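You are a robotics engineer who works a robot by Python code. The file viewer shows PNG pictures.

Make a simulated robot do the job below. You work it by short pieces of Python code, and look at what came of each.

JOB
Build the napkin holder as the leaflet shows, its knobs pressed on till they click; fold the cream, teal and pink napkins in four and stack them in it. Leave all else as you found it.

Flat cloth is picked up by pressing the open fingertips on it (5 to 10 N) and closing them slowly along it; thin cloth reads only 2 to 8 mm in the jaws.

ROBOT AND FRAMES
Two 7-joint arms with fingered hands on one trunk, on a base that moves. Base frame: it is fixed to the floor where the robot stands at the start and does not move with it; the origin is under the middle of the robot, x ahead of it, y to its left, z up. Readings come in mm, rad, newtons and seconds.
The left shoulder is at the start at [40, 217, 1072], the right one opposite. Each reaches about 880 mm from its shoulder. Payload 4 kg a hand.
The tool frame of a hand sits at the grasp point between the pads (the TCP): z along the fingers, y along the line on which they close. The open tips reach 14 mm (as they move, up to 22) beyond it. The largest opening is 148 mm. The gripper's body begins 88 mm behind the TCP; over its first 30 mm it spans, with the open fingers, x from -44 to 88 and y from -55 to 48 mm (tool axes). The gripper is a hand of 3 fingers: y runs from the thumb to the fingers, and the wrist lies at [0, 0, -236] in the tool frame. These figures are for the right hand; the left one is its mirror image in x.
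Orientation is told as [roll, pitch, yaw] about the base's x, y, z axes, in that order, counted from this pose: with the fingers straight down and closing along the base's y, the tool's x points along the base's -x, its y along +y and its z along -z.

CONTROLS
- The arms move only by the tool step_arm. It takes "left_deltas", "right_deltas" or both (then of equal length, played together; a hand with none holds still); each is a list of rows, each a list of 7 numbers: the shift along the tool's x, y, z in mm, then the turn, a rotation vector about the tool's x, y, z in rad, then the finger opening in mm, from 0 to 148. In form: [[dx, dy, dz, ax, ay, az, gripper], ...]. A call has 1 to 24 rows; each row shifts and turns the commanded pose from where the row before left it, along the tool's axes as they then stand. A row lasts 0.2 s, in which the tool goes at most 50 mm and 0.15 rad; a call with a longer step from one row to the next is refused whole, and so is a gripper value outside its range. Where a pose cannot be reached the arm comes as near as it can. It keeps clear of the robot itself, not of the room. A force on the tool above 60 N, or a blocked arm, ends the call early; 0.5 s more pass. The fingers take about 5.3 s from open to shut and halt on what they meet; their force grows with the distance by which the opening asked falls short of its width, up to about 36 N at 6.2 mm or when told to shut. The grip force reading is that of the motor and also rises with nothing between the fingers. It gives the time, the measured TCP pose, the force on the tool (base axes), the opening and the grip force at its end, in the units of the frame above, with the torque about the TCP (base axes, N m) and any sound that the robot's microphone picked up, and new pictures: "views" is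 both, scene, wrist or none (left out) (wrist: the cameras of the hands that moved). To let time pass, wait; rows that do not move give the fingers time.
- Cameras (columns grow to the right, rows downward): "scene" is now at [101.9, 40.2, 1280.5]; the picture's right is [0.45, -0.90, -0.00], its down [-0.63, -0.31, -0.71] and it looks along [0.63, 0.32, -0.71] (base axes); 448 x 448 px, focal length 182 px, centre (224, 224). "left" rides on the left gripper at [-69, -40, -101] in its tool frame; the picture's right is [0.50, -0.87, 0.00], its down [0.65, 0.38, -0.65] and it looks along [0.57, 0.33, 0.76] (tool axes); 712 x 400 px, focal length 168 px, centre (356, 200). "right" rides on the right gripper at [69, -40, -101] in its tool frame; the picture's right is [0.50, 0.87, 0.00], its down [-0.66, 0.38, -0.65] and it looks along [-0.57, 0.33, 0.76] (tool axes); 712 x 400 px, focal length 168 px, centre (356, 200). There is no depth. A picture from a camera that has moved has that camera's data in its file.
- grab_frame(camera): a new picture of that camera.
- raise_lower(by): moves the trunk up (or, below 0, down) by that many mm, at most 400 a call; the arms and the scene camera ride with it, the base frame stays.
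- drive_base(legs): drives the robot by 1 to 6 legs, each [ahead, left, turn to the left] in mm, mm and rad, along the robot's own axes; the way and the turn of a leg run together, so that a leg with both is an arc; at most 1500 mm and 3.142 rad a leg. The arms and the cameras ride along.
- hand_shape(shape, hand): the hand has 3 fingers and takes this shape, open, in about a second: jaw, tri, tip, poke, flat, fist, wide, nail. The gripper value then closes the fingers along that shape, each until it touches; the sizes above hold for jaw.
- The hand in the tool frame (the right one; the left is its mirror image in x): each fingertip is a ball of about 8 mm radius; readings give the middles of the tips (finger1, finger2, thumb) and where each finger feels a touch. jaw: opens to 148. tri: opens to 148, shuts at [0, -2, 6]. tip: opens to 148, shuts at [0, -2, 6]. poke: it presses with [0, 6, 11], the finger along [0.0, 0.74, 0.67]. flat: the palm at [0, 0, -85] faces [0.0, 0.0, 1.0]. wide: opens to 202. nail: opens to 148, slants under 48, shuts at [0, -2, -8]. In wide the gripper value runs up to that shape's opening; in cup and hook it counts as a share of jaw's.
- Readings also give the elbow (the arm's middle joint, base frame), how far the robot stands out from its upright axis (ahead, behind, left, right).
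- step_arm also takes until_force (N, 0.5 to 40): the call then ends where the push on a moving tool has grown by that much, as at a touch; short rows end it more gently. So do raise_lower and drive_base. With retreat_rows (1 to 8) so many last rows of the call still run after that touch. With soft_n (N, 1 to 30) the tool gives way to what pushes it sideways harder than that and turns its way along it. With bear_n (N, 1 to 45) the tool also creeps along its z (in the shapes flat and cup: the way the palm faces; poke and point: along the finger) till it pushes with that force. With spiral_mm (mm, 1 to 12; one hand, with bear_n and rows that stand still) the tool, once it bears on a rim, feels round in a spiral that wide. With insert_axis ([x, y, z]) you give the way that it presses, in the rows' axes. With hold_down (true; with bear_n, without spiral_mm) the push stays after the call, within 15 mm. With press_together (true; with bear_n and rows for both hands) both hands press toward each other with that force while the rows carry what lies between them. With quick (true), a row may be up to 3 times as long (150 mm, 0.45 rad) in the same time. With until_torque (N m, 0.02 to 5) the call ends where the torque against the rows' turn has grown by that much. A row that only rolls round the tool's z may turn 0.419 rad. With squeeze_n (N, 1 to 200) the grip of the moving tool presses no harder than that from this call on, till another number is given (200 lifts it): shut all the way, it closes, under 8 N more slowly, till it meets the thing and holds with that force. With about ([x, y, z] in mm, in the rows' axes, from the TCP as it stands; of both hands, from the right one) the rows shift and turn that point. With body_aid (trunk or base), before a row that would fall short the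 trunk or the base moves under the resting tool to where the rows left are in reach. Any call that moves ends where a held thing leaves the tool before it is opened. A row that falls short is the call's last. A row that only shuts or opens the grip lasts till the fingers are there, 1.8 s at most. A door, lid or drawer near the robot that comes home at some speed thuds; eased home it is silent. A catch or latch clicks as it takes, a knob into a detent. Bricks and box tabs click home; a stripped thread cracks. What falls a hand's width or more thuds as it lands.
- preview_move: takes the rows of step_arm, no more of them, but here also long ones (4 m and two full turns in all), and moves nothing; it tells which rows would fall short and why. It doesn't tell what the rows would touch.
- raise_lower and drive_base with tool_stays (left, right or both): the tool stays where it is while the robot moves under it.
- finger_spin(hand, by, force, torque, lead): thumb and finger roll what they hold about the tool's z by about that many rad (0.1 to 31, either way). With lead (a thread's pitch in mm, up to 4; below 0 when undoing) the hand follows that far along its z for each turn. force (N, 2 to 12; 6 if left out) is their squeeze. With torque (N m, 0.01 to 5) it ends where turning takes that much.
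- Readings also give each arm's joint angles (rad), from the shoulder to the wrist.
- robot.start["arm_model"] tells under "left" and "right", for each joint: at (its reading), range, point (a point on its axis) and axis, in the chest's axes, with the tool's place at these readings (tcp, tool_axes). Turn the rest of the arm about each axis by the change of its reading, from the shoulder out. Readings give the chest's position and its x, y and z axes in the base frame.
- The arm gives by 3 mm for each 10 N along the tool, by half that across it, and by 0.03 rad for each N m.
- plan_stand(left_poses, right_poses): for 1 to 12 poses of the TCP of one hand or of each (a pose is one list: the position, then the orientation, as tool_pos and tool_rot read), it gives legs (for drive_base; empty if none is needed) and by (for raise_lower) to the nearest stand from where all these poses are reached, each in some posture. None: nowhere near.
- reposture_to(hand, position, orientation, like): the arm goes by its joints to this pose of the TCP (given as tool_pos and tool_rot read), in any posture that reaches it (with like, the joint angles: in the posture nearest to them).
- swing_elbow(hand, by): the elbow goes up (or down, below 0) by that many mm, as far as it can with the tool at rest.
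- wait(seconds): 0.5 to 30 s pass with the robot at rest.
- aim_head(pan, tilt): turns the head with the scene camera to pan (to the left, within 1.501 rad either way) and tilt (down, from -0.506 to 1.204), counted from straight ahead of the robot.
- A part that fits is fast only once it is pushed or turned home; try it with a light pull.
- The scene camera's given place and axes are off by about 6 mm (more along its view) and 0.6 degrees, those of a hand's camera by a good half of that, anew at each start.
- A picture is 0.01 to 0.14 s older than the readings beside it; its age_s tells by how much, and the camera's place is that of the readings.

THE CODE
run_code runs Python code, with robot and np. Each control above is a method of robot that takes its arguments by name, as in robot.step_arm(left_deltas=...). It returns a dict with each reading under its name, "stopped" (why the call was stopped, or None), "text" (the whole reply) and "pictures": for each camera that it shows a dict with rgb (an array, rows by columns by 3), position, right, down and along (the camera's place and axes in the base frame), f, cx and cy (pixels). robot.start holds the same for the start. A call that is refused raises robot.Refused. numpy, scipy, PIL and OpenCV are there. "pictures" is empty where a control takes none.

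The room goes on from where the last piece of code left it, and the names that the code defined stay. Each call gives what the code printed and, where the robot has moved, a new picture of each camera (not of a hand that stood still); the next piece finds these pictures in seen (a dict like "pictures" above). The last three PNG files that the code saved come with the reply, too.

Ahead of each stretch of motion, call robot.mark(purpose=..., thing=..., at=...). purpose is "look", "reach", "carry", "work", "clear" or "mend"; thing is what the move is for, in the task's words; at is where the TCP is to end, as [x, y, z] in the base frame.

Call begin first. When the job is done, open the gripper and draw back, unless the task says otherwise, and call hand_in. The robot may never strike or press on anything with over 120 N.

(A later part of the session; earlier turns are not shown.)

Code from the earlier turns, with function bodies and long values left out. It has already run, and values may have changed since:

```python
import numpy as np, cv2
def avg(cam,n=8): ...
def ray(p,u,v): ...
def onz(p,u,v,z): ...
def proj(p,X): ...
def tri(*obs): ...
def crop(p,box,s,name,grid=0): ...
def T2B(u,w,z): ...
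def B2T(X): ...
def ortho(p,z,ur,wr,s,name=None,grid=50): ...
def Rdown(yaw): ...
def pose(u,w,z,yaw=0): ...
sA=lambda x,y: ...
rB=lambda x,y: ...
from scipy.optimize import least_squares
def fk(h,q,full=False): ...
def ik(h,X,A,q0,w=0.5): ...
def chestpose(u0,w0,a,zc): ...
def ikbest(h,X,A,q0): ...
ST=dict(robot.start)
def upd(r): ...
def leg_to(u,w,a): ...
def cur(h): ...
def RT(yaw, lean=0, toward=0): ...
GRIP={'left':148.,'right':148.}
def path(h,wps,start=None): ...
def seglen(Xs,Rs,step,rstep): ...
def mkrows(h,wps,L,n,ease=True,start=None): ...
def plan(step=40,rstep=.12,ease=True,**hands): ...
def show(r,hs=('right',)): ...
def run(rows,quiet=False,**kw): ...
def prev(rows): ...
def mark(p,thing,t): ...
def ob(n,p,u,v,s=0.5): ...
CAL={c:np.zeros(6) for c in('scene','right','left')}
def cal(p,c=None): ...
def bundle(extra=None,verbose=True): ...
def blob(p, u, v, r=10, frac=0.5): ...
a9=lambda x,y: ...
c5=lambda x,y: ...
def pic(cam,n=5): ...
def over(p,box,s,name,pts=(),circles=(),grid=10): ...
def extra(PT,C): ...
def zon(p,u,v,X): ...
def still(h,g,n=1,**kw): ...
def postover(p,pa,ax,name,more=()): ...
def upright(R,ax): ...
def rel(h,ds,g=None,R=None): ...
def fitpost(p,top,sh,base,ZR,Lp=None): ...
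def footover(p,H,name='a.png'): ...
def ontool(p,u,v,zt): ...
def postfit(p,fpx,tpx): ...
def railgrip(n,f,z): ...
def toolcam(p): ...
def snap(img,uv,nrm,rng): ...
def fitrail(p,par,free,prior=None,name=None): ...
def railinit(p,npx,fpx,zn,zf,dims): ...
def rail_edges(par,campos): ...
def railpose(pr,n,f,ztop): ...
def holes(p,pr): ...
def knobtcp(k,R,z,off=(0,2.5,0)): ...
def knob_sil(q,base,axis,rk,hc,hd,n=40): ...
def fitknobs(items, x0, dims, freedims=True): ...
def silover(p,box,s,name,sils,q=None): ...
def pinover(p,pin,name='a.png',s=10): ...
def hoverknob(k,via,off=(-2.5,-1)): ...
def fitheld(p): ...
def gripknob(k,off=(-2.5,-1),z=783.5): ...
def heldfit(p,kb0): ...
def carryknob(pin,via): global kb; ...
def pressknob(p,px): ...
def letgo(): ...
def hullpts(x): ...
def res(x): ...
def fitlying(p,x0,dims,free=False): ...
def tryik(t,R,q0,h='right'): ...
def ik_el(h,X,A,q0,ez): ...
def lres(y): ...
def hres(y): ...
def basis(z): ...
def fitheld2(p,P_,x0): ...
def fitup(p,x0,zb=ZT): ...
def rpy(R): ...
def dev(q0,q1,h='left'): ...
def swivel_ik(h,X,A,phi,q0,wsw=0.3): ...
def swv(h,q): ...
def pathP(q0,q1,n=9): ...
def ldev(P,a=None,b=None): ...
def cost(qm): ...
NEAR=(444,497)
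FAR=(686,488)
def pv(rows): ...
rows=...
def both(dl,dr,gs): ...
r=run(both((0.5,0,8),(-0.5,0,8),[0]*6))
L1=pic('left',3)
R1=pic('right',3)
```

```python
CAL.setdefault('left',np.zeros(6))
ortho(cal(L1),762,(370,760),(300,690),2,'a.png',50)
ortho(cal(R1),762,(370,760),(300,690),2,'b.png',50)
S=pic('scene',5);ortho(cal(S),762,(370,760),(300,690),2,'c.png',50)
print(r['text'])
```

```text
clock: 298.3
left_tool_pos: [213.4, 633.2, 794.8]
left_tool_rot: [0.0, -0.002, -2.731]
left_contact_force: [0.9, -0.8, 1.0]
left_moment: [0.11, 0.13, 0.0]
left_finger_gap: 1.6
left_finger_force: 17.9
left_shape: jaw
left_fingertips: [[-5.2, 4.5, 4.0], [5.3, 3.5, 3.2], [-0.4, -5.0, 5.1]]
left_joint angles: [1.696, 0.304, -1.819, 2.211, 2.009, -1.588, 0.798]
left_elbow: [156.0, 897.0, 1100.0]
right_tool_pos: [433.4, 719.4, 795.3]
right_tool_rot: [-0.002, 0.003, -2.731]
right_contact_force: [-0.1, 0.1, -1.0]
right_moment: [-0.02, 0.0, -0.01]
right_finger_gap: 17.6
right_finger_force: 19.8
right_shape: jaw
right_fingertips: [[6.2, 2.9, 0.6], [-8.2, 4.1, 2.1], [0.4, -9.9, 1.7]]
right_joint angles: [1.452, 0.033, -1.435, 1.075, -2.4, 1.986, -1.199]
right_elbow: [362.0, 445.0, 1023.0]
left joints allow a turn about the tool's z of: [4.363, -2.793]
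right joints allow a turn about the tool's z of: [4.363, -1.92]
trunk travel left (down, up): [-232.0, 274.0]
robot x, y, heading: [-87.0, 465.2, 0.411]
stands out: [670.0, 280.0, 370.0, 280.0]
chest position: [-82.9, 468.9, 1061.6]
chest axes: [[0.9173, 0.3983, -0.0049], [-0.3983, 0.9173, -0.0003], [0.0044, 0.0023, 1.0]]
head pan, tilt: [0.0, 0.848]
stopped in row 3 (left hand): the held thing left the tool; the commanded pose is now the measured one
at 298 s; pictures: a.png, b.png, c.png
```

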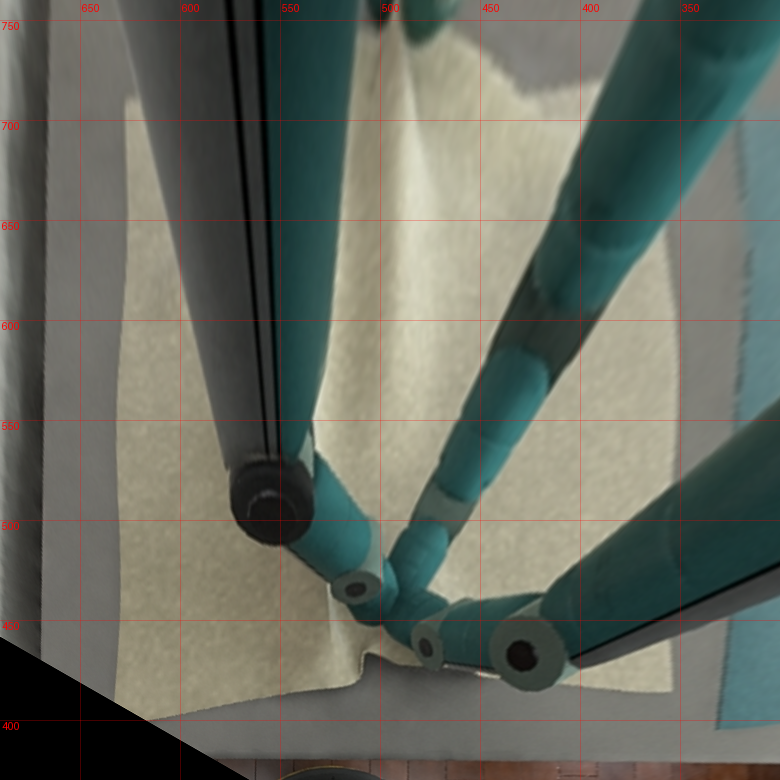

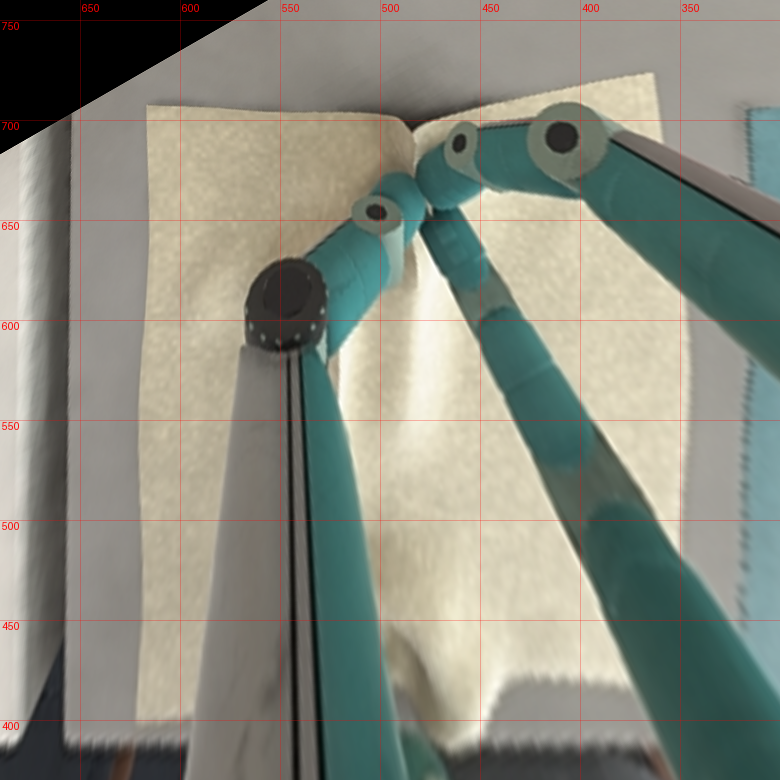

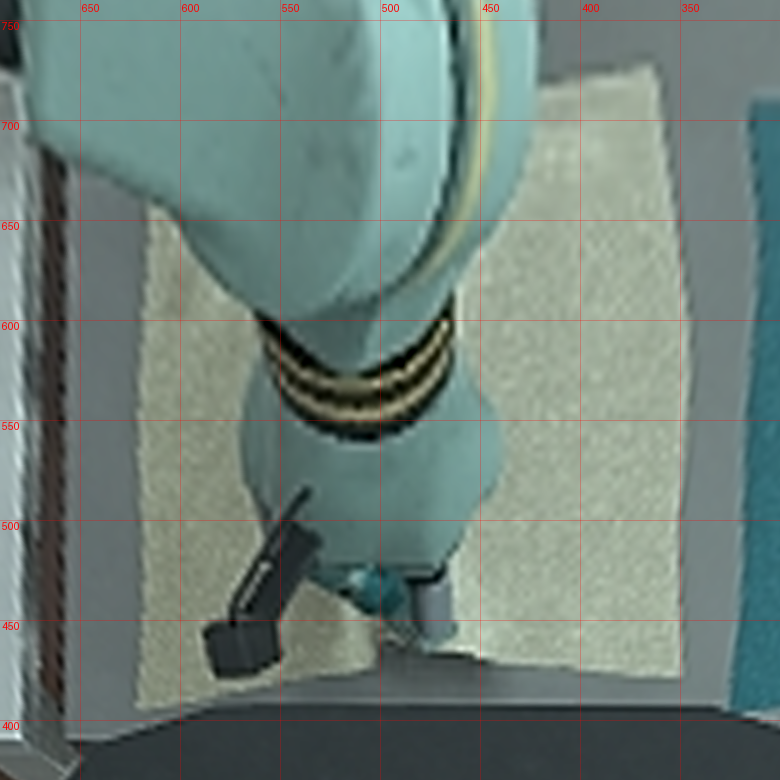

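```python
def pinch(hs,g0,bear=8,sq=25,dg=5):
    # press, then close slowly along the cloth
    z=lambda gs:{h+'_deltas':[[0,0,0,0,0,0,float(g)] for g in gs] for h in hs}
    r=run(z([g0]*4),bear_n=bear,quiet=True)
    f={h:ST[h+'_contact_force'][2] for h in hs};print('pressed',f,[B2T(cur(h)[0]) for h in hs])
    gs=list(np.arange(g0-dg,2,-dg))+[0,0]
    for k in range(4):
        r=run(z(gs),bear_n=bear,squeeze_n=sq,quiet=True)
        if not r['stopped']: break
        print('stop:',r['stopped']);gn=min(ST[h+'_finger_gap'] for h in hs);gs=[g for g in gs if g<gn-3] or [0,0]
    for h in hs: GRIP[h]=0
    show(r,hs);print([ST[h+'_fingertips'] for h in hs]);return r
mark('mend','cream napkin',(470,478,775))
r=run(plan(left=[((456,489,802),None,25),((468,479,800),None,45),((470,478,796),None,56)],step=5,ease=False),quiet=True)
r=run(plan(left=[((470,478,777),RT(180),56)],step=6))
r=pinch(['left'],56)
```

```text
left T [469.25 478.06 777.4 ] rpy [   0.     -0.11 -179.87] F [ 0.54 -0.78  2.  ] M [0.08, 0.13, 0.01] gap 55.0 gf 0.1 q [1.653, 0.26, -1.827, 2.094, 1.986, -1.585, 0.73]
t 301.3 stopped None ["left joints allow a turn about the tool's z of: [4.363, -2.443]"]
pressed {'left': 6.9} [array([469.44, 477.98, 776.  ])]
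left T [469.7  478.08 772.  ] rpy [   0.      0.11 -179.99] F [-0.64  1.04  8.9 ] M [0.18, 0.1, 0.0] gap 16.0 gf 24.9 q [1.642, 0.257, -1.836, 2.091, 1.969, -1.58, 0.73]
t 309.4 stopped None ['left_mean force: [0.35, -0.2, 7.82]', 'right_mean force: [0.43, -0.04, -0.85]', "left joints allow a turn about the tool's z of: [4.363, -2.443]"]
[[[-6.1, 4.3, 1.6], [4.6, 4.4, 1.1], [0.9, -9.5, 2.8]]]
at 309 s; pictures: scene, left
```

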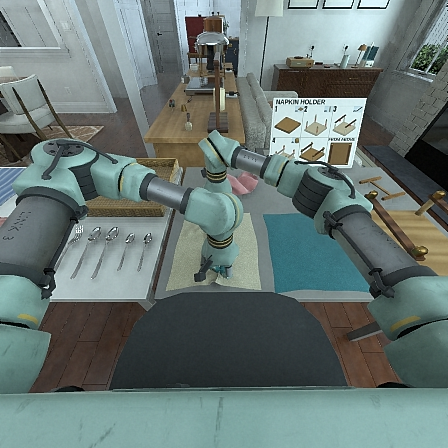

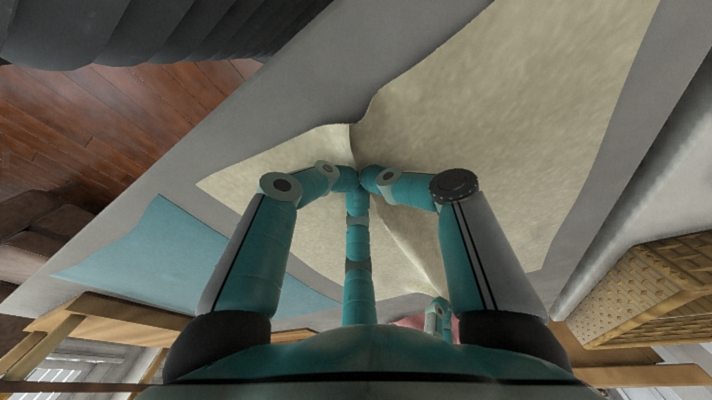

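```python
mark('work','cream napkin',(680,530,950))
rows=plan(right=[((683,488,797),RT(180),0),((681,495,860),RT(180),0),((680,520,945),RT(180),0)],
          left=[((470,480,797),RT(180),0),((470,493,860),RT(180),0),((469,520,945),RT(180),0)],step=14)
r=run(rows)
print(ST['left_fingertips'],ST['right_fingertips'])
```

```text
right T [680.1  519.86 944.9 ] rpy [  -0.11    0.17 -179.87] F [ 0.91 -0.17 -0.8 ] M [-0.03, 0.13, -0.01] gap 15.0 gf 20.3 q [1.754, -0.08, -1.463, 0.895, -2.255, 2.18, -1.342]
left T [468.82 520.63 942.2 ] rpy [   0.      0.11 -179.99] F [ 0.82 -1.12  0.6 ] M [0.1, 0.19, -0.01] gap 16.0 gf 25.2 q [2.03, 0.408, -1.693, 2.117, 2.478, -1.698, 0.599]
t 312.7 stopped None ["left joints allow a turn about the tool's z of: [4.189, -3.316]", "right joints allow a turn about the tool's z of: [4.538, -1.745]"]
[[-6.1, 4.3, 1.6], [5.4, 3.8, 2.1], [0.9, -9.5, 2.8]] [[6.6, 3.0, 2.4], [-8.2, 4.1, 2.1], [0.5, -9.1, 3.3]]
at 313 s; pictures: scene, right, left
```

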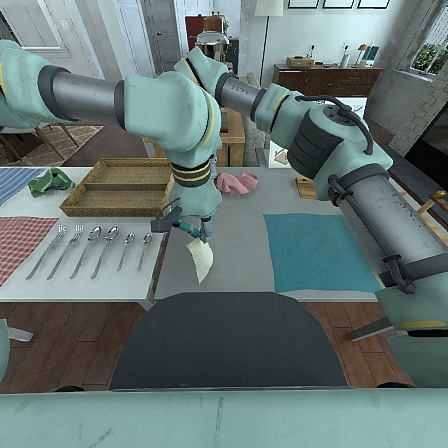

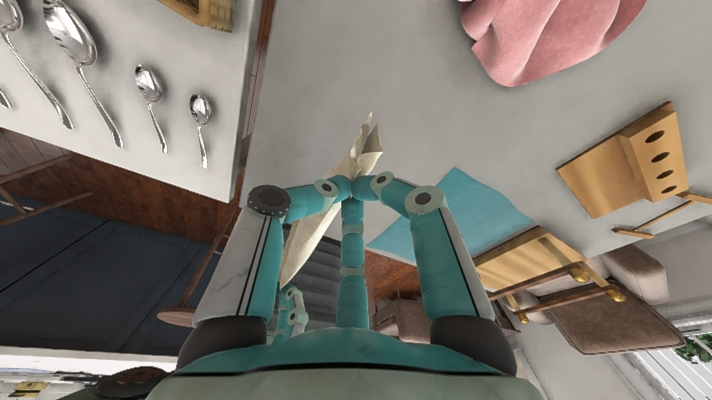

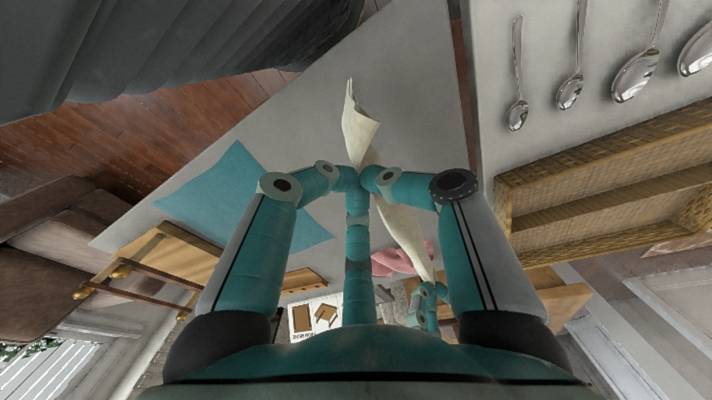

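```python
def laypath(u,w0,z0,w1,z1,yaw,ln,toward,n=4):
    out=[]
    for i in range(1,n+1):
        a=i/n; out.append(((u,w0+(w1-w0)*a,z0+(z1-z0)*a),RT(yaw,ln*a*a,toward),0))
    return out
for ln in (35,25):
    rows=plan(right=[((680,512,922),RT(180),0)]+laypath(680,512,922,352,786,180,ln,90),
          left=[((468,512,922),RT(180),0)]+laypath(468,512,922,352,786,180,ln,90),step=14,rstep=.06)
    print(len(rows['left_deltas']));t=robot.preview_move(**rows)['text'];print(t)
    if t.startswith('every row'): break
print(ln)
```

```text
18
left hand would fall short: row 17, 18 (row 17: joint 2 at its end (1 is at the shoulder); short by 3.0 mm and 0.017 rad; no clear posture reaches the last pose from here; it does with the base -71.0 mm ahead and -71.0 to the left; it does with the tool turned by [-0.105, -0.209, -0.105] rad about the base axes; with body_aid the robot looks for a place from which the rows are in reach)
left fingertips at the last pose, as now bent (base frame): [[285.0, 504.0, 782.0], [295.0, 508.0, 782.0], [286.0, 516.0, 789.0]]
right fingertips at the last pose, as now bent (base frame): [[490.0, 593.0, 783.0], [477.0, 587.0, 782.0], [480.0, 600.0, 789.0]]
17
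every row is in reach
left fingertips at the last pose, as now bent (base frame): [[285.0, 503.0, 782.0], [295.0, 508.0, 782.0], [286.0, 517.0, 788.0]]
right fingertips at the last pose, as now bent (base frame): [[490.0, 593.0, 783.0], [477.0, 586.0, 783.0], [480.0, 601.0, 787.0]]
25
at 314 s; pictures: scene
```

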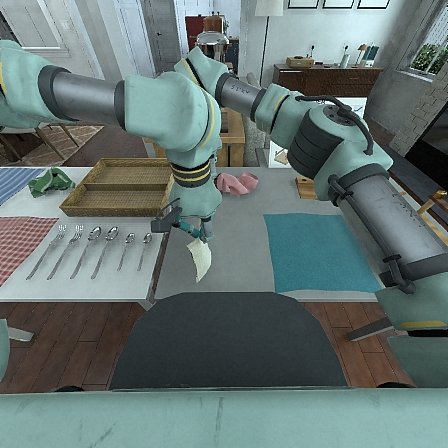

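```python
mark('work','cream napkin',(680,352,781))
rows=plan(right=[((680,512,922),RT(180),0)]+laypath(680,512,922,352,781,180,25,90),
          left=[((468,512,922),RT(180),0)]+laypath(468,512,922,352,781,180,25,90),step=14,rstep=.06)
r=run(rows)
L2=pic('left',3);R2=pic('right',3)
ortho(cal(L2),764,(370,760),(250,640),2,'a.png',50)
ortho(cal(R2),764,(370,760),(250,640),2,'b.png',50)
```

```text
right T [679.21 351.13 781.2 ] rpy [-25.1    0.11 179.9 ] F [ 0.38  0.38 -1.5 ] M [0.04, 0.09, 0.05] gap 15.0 gf 19.6 q [1.197, 0.538, -1.133, 1.4, -2.147, 1.717, -1.33]
left T [468.22 351.02 780.5 ] rpy [ -24.81    0.17 -179.7 ] F [ 0.94 -0.84  0.1 ] M [0.06, 0.18, 0.11] gap 16.0 gf 25.1 q [1.719, -0.403, -1.981, 1.384, 2.478, -1.913, 0.745]
t 318.6 stopped None ["left joints allow a turn about the tool's z of: [4.363, -2.269]", "right joints allow a turn about the tool's z of: [4.712, -1.745]"]
at 319 s; pictures: scene, right, left, a.png, b.png
```

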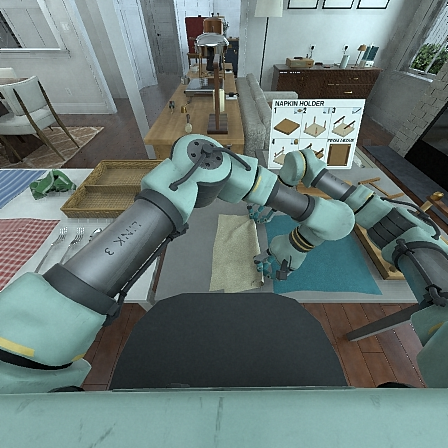

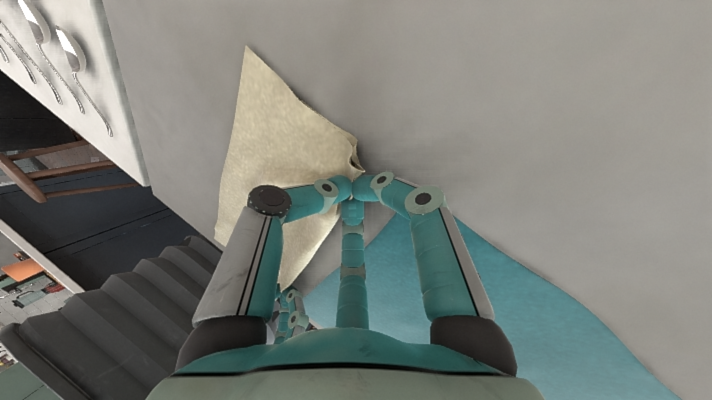

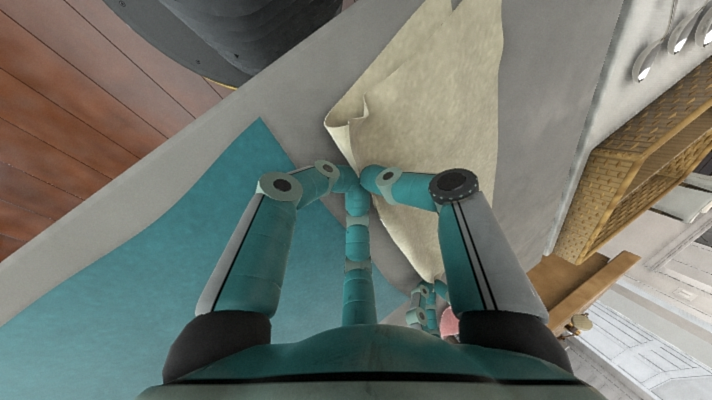

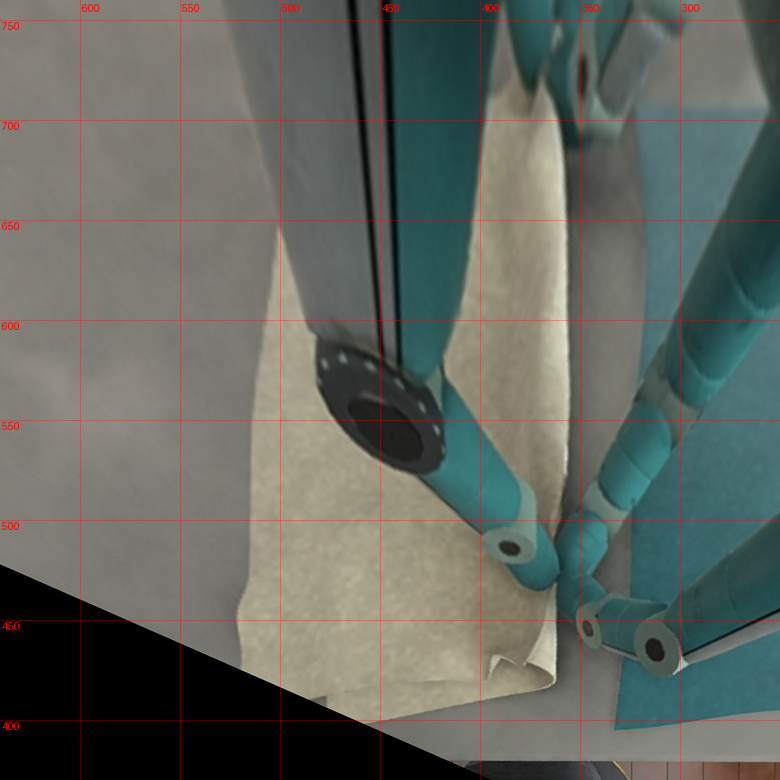

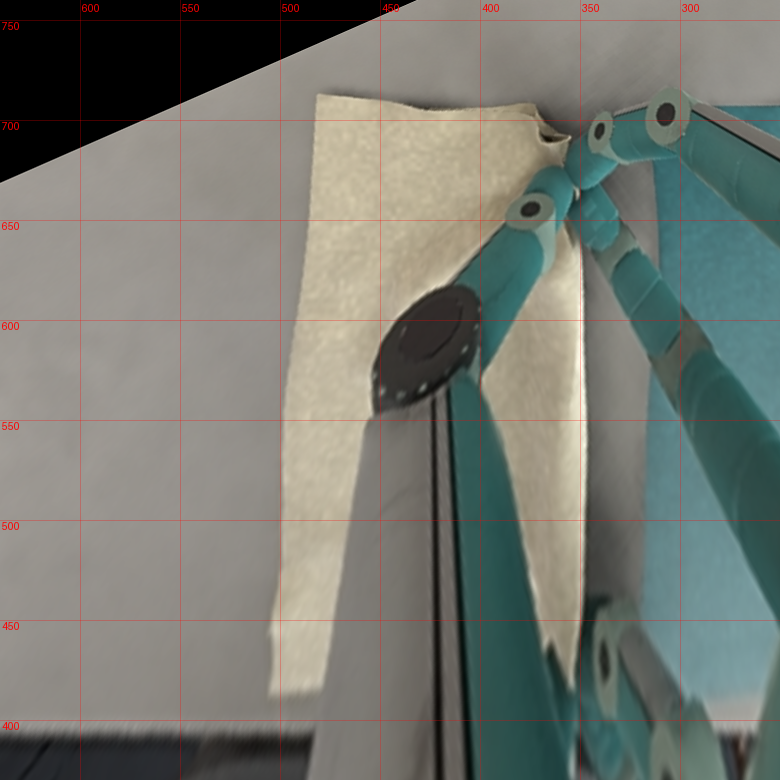

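```python
mark('clear','cream napkin',(680,345,860))
r=run(both((0,-1,0.5),(0,-1,0.5),[8,14,20,26,30]),quiet=True);print(r['stopped'])
rows=plan(right=[((680,342,800),RT(180,22,90),30),((680,345,830),RT(180,10,90),34),((675,350,880),RT(180,0,90),44)],
          left=[((468,342,800),RT(180,22,90),30),((468,345,830),RT(180,10,90),34),((466,400,880),RT(180,0,90),44)],step=16,rstep=.08)
pv(rows);r=run(rows)
L3=pic('left',3);R3=pic('right',3)
ortho(cal(L3),764,(370,760),(250,640),2,'a.png',50)
ortho(cal(R3),764,(370,760),(250,640),2,'b.png',50)
```

```text
None
every row is in reach
right T [675.26 350.55 880.7 ] rpy [  0.11  -0.11 179.78] F [ 0.12 -0.49 -0.7 ] M [0.08, 0.05, -0.01] gap 43.8 gf 0.1 q [1.607, 0.386, -1.461, 1.375, -2.283, 2.098, -1.29]
left T [465.75 400.46 880.6 ] rpy [ -0.11   0.29 179.78] F [ 0.35 -1.46  0.3 ] M [0.19, 0.15, 0.0] gap 42.9 gf 0.1 q [1.787, 0.07, -1.632, 1.925, 2.29, -1.754, 0.805]
t 322.3 stopped None ["left joints allow a turn about the tool's z of: [4.538, -3.142]", "right joints allow a turn about the tool's z of: [4.538, -1.745]"]
at 322 s; pictures: scene, right, left, a.png, b.png
```

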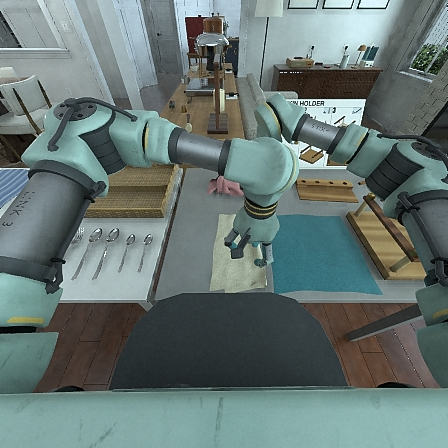

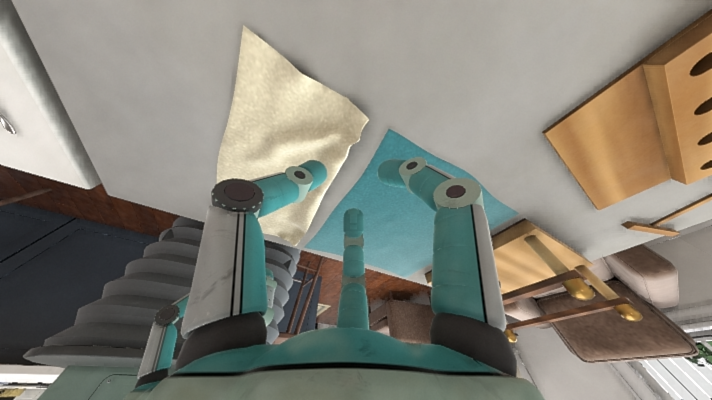

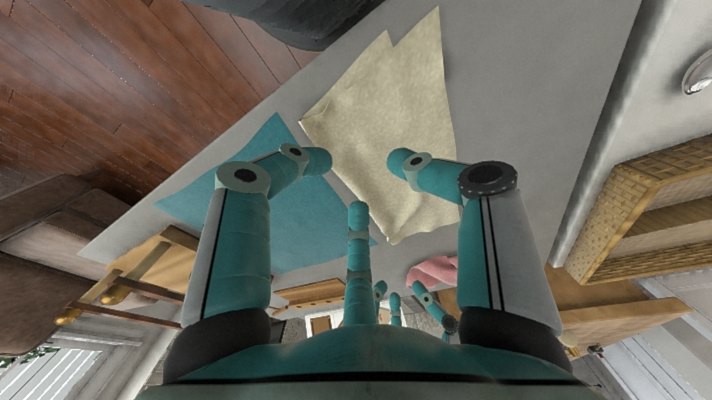

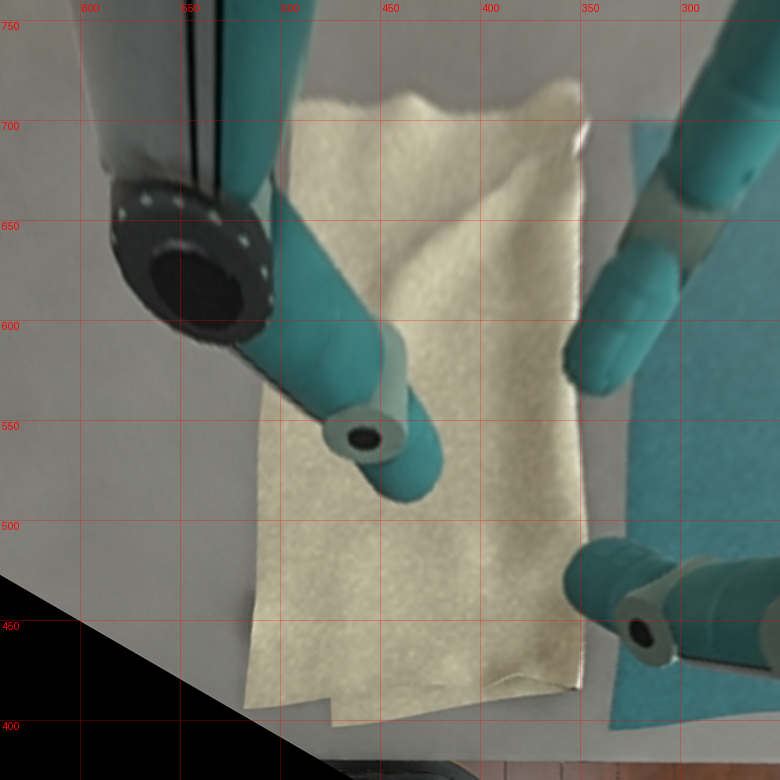

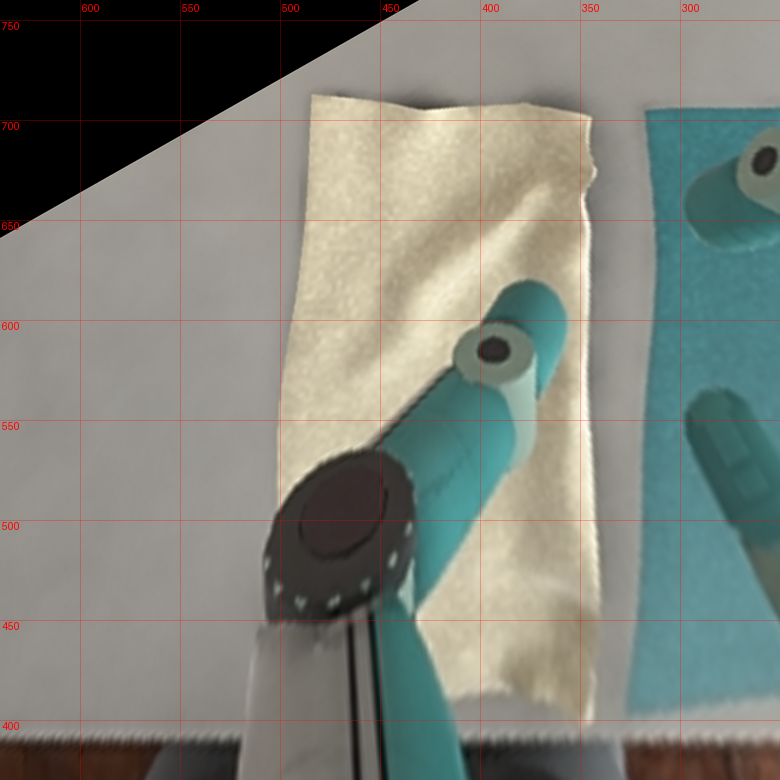

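```python
R3=pic('right',9);L3=pic('left',9)
crop(R3,(200,10,400,200),5,'a.png',0);crop(L3,(285,0,475,260),4,'b.png',0)
crop(R2,(220,30,400,200),5,'c.png',0)
```

```text
at 322 s; pictures: a.png, b.png, c.png
```

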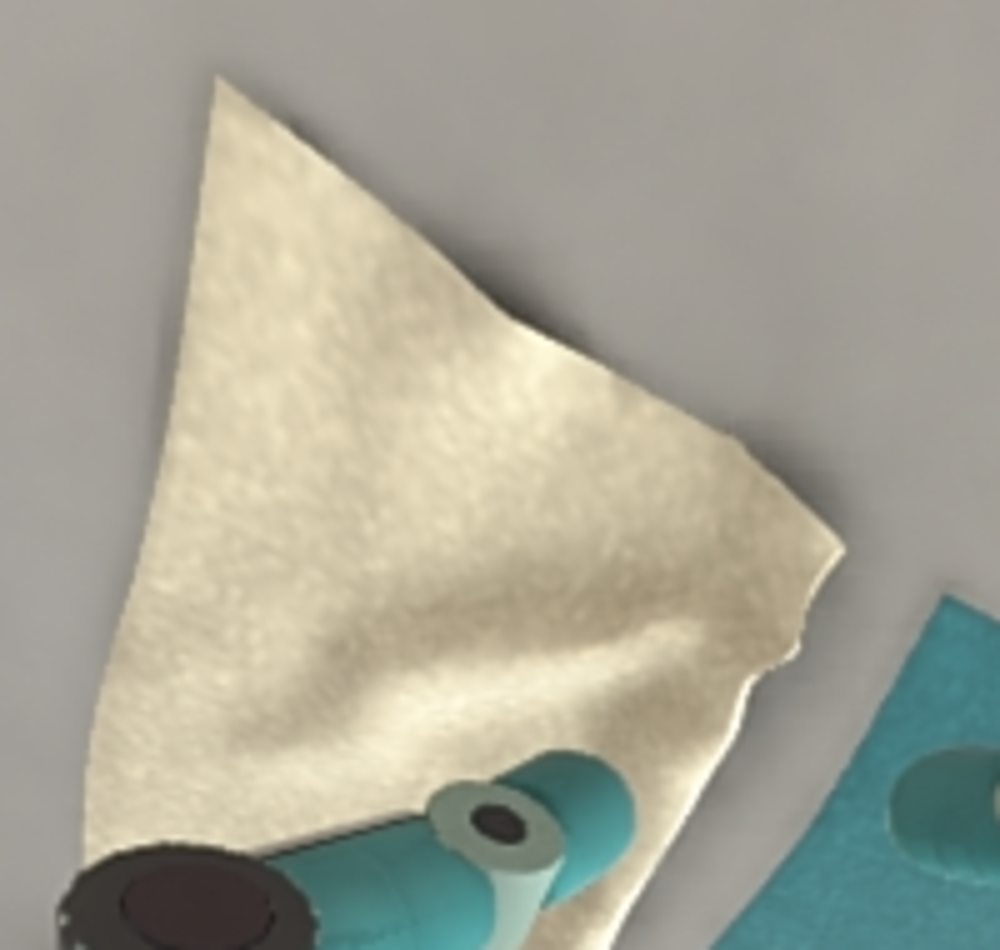

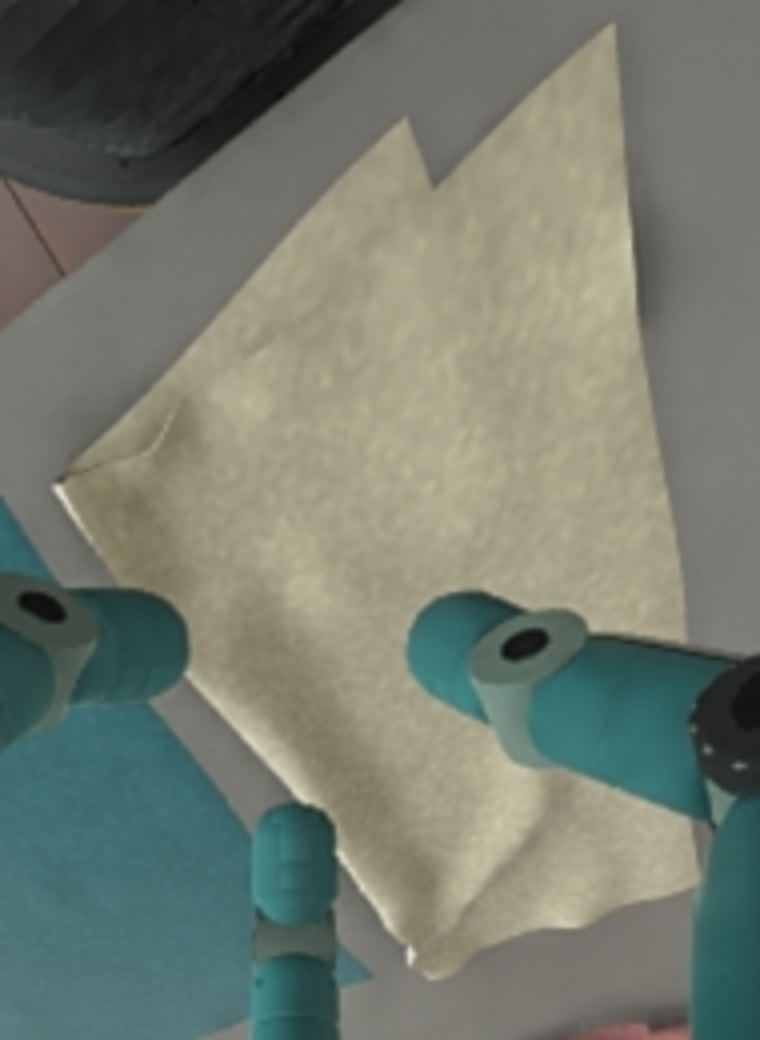

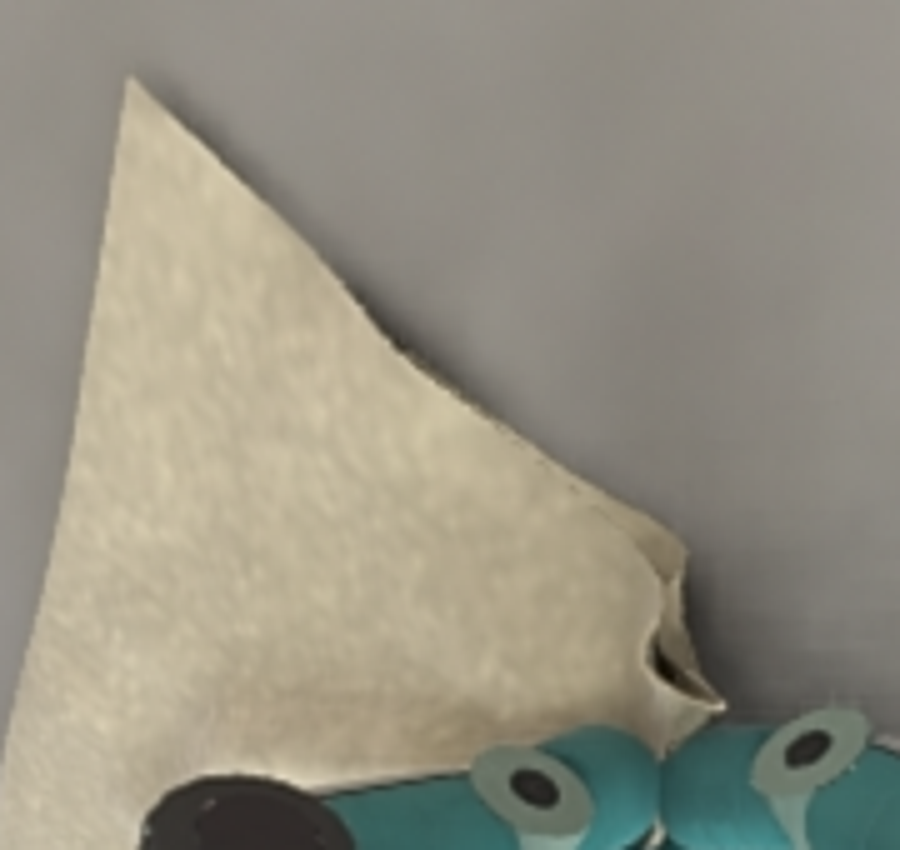

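```python
obs=[(L3,(396,336,764),(403.5,327,761)),(L3,(701,325,764),(706,317.5,761)),(L3,(711,493,764),(713,484,763)),
     (L2,(396,333,764),(403.5,327,761)),(L2,(707,321,764),(706,317.5,761)),
     (L1,(396,333,762),(403.5,327,761)),(L1,(414,354,762),(421,350,761)),(L1,(712,628,762),(707,617,761))]
px=[proj(cal(p,np.zeros(6)),T2B(*a)) for p,a,b in obs]
def f(cc):
    return np.r_[np.concatenate([proj(cal(p,cc),T2B(*b))-x for (p,a,b),x in zip(obs,px)]),cc[:3]/6,cc[3:]/0.008]
o=least_squares(f,np.zeros(6));print(o.x,np.round(o.fun,1));CAL['left']=o.x
ortho(cal(L3),763,(370,760),(250,640),2,'a.png',50)
```

```text
[-3.41  5.28  9.93 -0.   -0.   -0.01] [ 0.   0.3 -0.2 -0.1  0.1  0.3 -0.3  0.2  0.7  0.1 -0.4  0.3  0.7 -0.5 -0.4 -0.4 -0.6  0.9  1.7 -0.  -0.2 -0.7]
at 322 s; pictures: a.png
```

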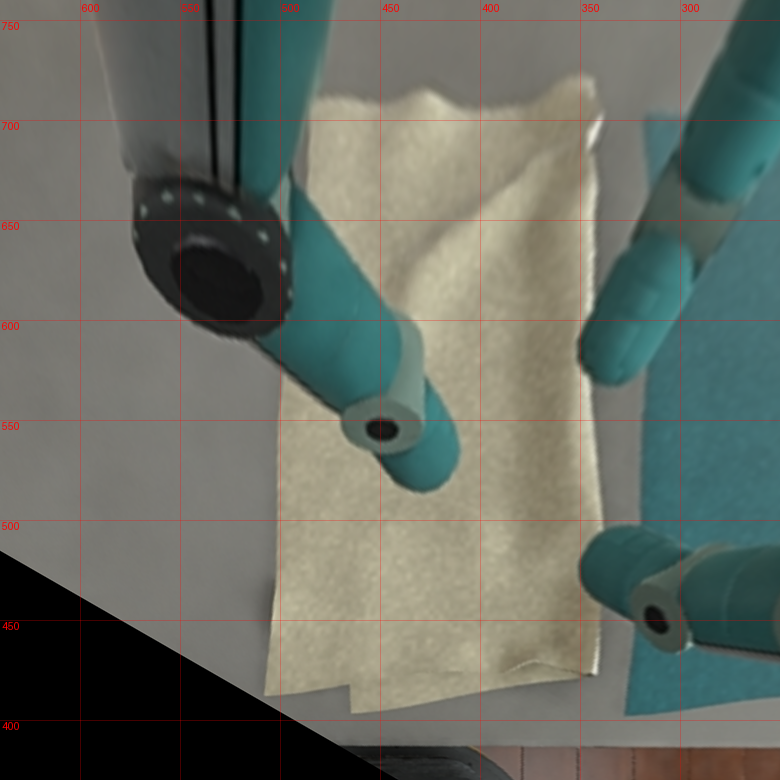

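```python
mark('mend','cream napkin',(674,483,775))
rows=plan(right=[((674,465,830),RT(180),50),((674,483,800),RT(180),50),((674,483,778),RT(180),50)],
          left=[((454,485,830),RT(180),50),((452,499,800),RT(180),50),((452,499,778),RT(180),50)],step=22)
r=run(rows,quiet=True)
r=pinch(['left','right'],50)
```

```text
pressed {'left': 8.3, 'right': 9.1} [array([451.32, 497.8 , 775.9 ]), array([673.45, 482.09, 775.5 ])]
stop: stopped in row 5 (right hand): the held thing left the tool; the commanded pose is now the measured one
left T [451.74 498.27 771.9 ] rpy [   0.11    0.11 -179.82] F [-0.84  0.58  9.4 ] M [0.05, 0.16, 0.02] gap 11.8 gf 24.9 q [1.538, 0.328, -1.751, 2.182, 1.957, -1.721, 0.826]
right T [673.91 483.42 771.3 ] rpy [   0.11   -0.23 -179.82] F [-0.49 -0.12  8.4 ] M [0.03, 0.01, 0.01] gap 16.6 gf 24.7 q [1.41, 0.052, -1.473, 1.11, -2.377, 1.923, -1.148]
t 332.6 stopped None ['left_mean force: [0.08, -0.1, 6.57]', 'right_mean force: [0.22, -0.66, 8.37]', 'right_touch: [-, -, [0.0, -9.6, 11.4]]', "left joints allow a turn about the tool's z of: [4.363, -2.269]", "right joints allow a turn about the tool's z of: [4.363, -1.92]"]
[[[-5.4, 3.0, 2.5], [5.3, 1.7, 1.8], [-0.3, -6.8, 2.1]], [[7.7, 3.6, 2.0], [-7.8, 3.1, 0.8], [-0.7, -8.0, 2.5]]]
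at 333 s; pictures: scene, right, left
```

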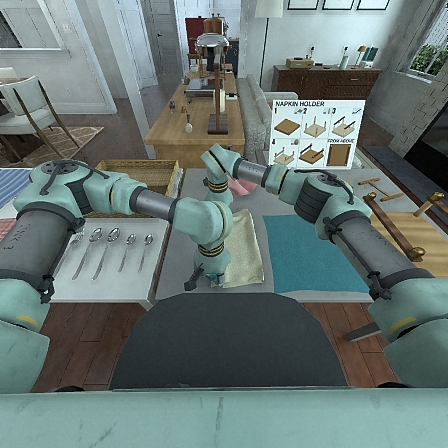

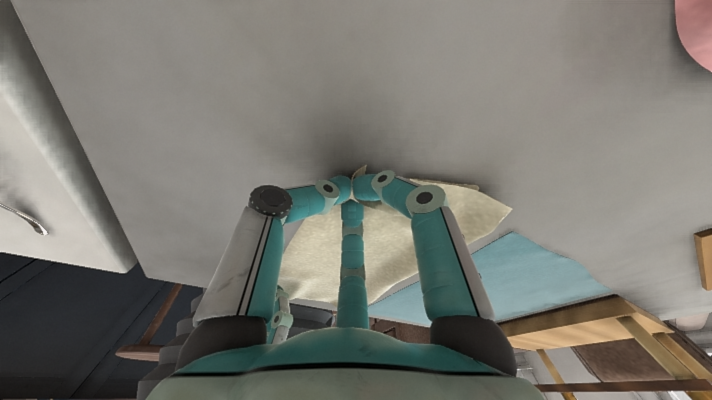

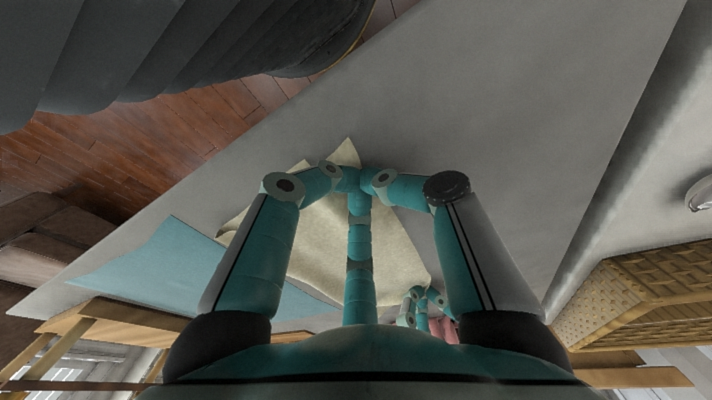

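```python
r=run(both((0,-2,7),(0,-2,7),[0]*6))
print(ST['left_fingertips'],ST['right_fingertips'])
L4=pic('left',3);R4=pic('right',3)
crop(L4,(206,80,506,300),3,'a.png',0);crop(R4,(256,80,556,300),3,'b.png',0)
```

```text
left T [452.55 492.58 787.1 ] rpy [   0.11    0.   -179.82] F [-0.24 -0.55  1.  ] M [0.08, -0.01, 0.0] gap 1.0 gf 0.1 q [1.58, 0.312, -1.74, 2.183, 2.0, -1.717, 0.834]
right T [673.87 477.77 784.5 ] rpy [   0.23   -0.29 -179.82] F [ 0.29 -0.34 -0.6 ] M [0.04, 0.1, 0.0] gap 15.4 gf 25.2 q [1.436, 0.072, -1.475, 1.14, -2.363, 1.946, -1.147]
t 333.6 stopped stopped in row 3 (left hand): the held thing left the tool; the commanded pose is now the measured one ["left joints allow a turn about the tool's z of: [4.363, -2.443]", "right joints allow a turn about the tool's z of: [4.363, -1.92]", 'stopped in row 3 (left hand): the held thing left the tool; the commanded pose is now the measured one']
[[-7.7, 4.3, 6.0], [7.5, 3.7, 6.2], [-0.1, -9.1, 5.4]] [[7.7, 3.6, 2.0], [-8.2, 2.3, 2.3], [0.1, -8.2, 2.0]]
at 334 s; pictures: scene, right, left, a.png, b.png
```

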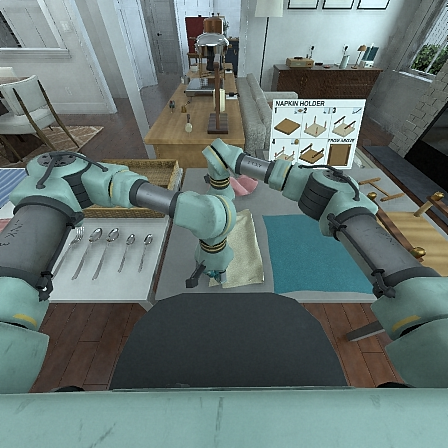

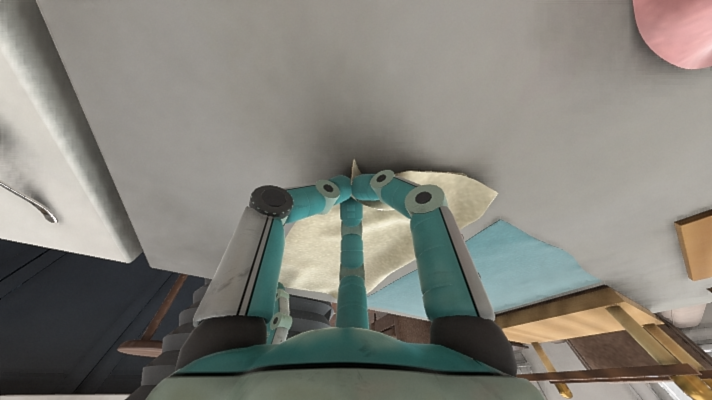

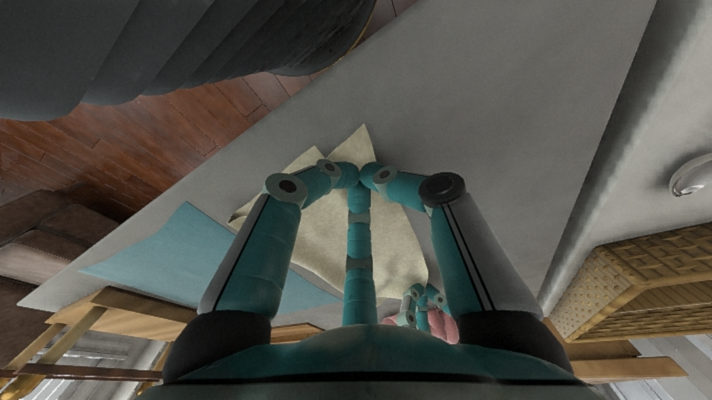

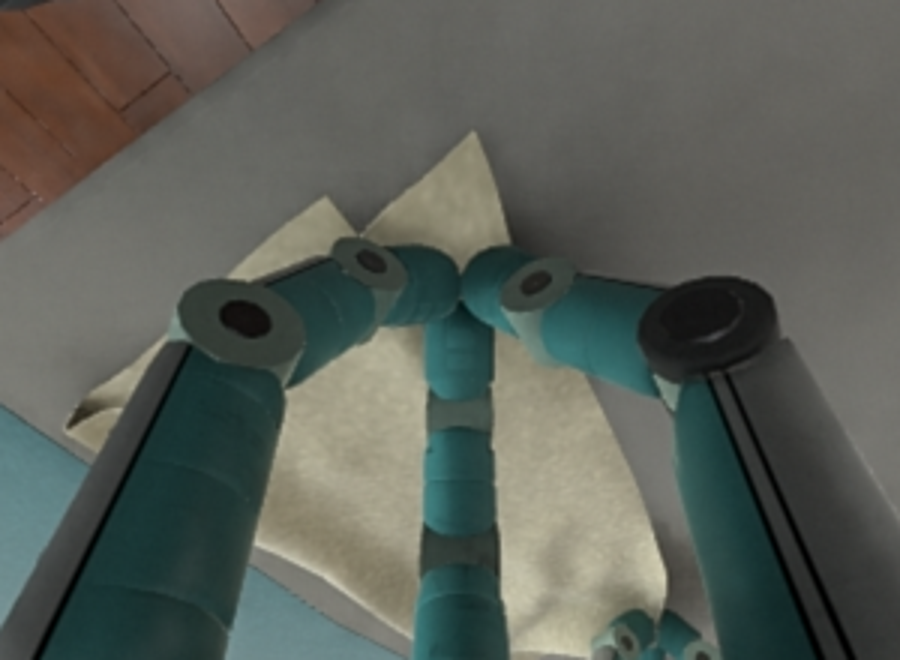

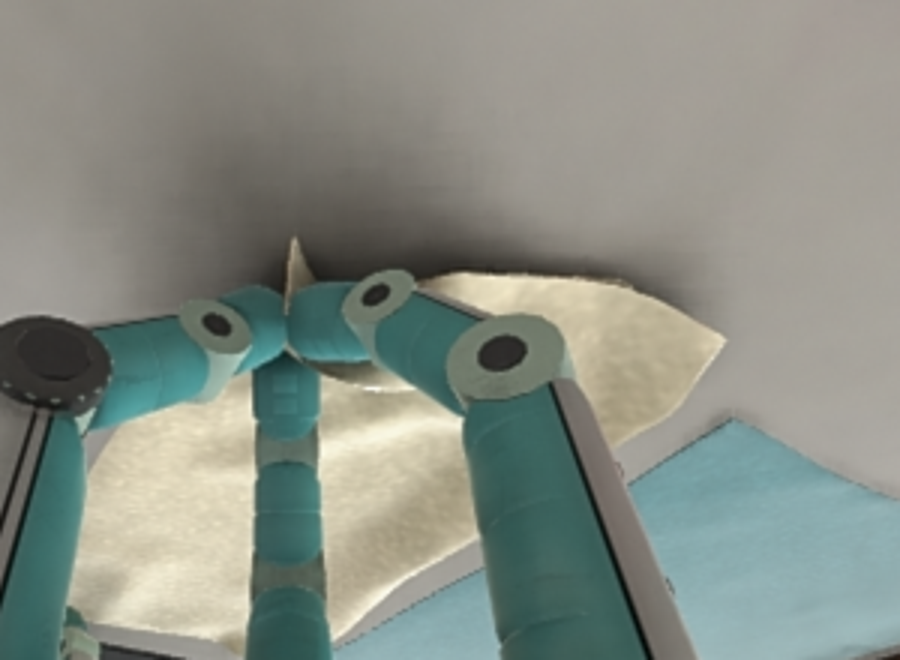

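```python
ortho(cal(L4),762,(370,760),(250,640),2,'a.png',50)
ortho(cal(R4),762,(370,760),(250,640),2,'b.png',50)
S=pic('scene',5);ortho(cal(S),762,(370,760),(250,640),2,'c.png',50)
```

```text
at 334 s; pictures: a.png, b.png, c.png
```

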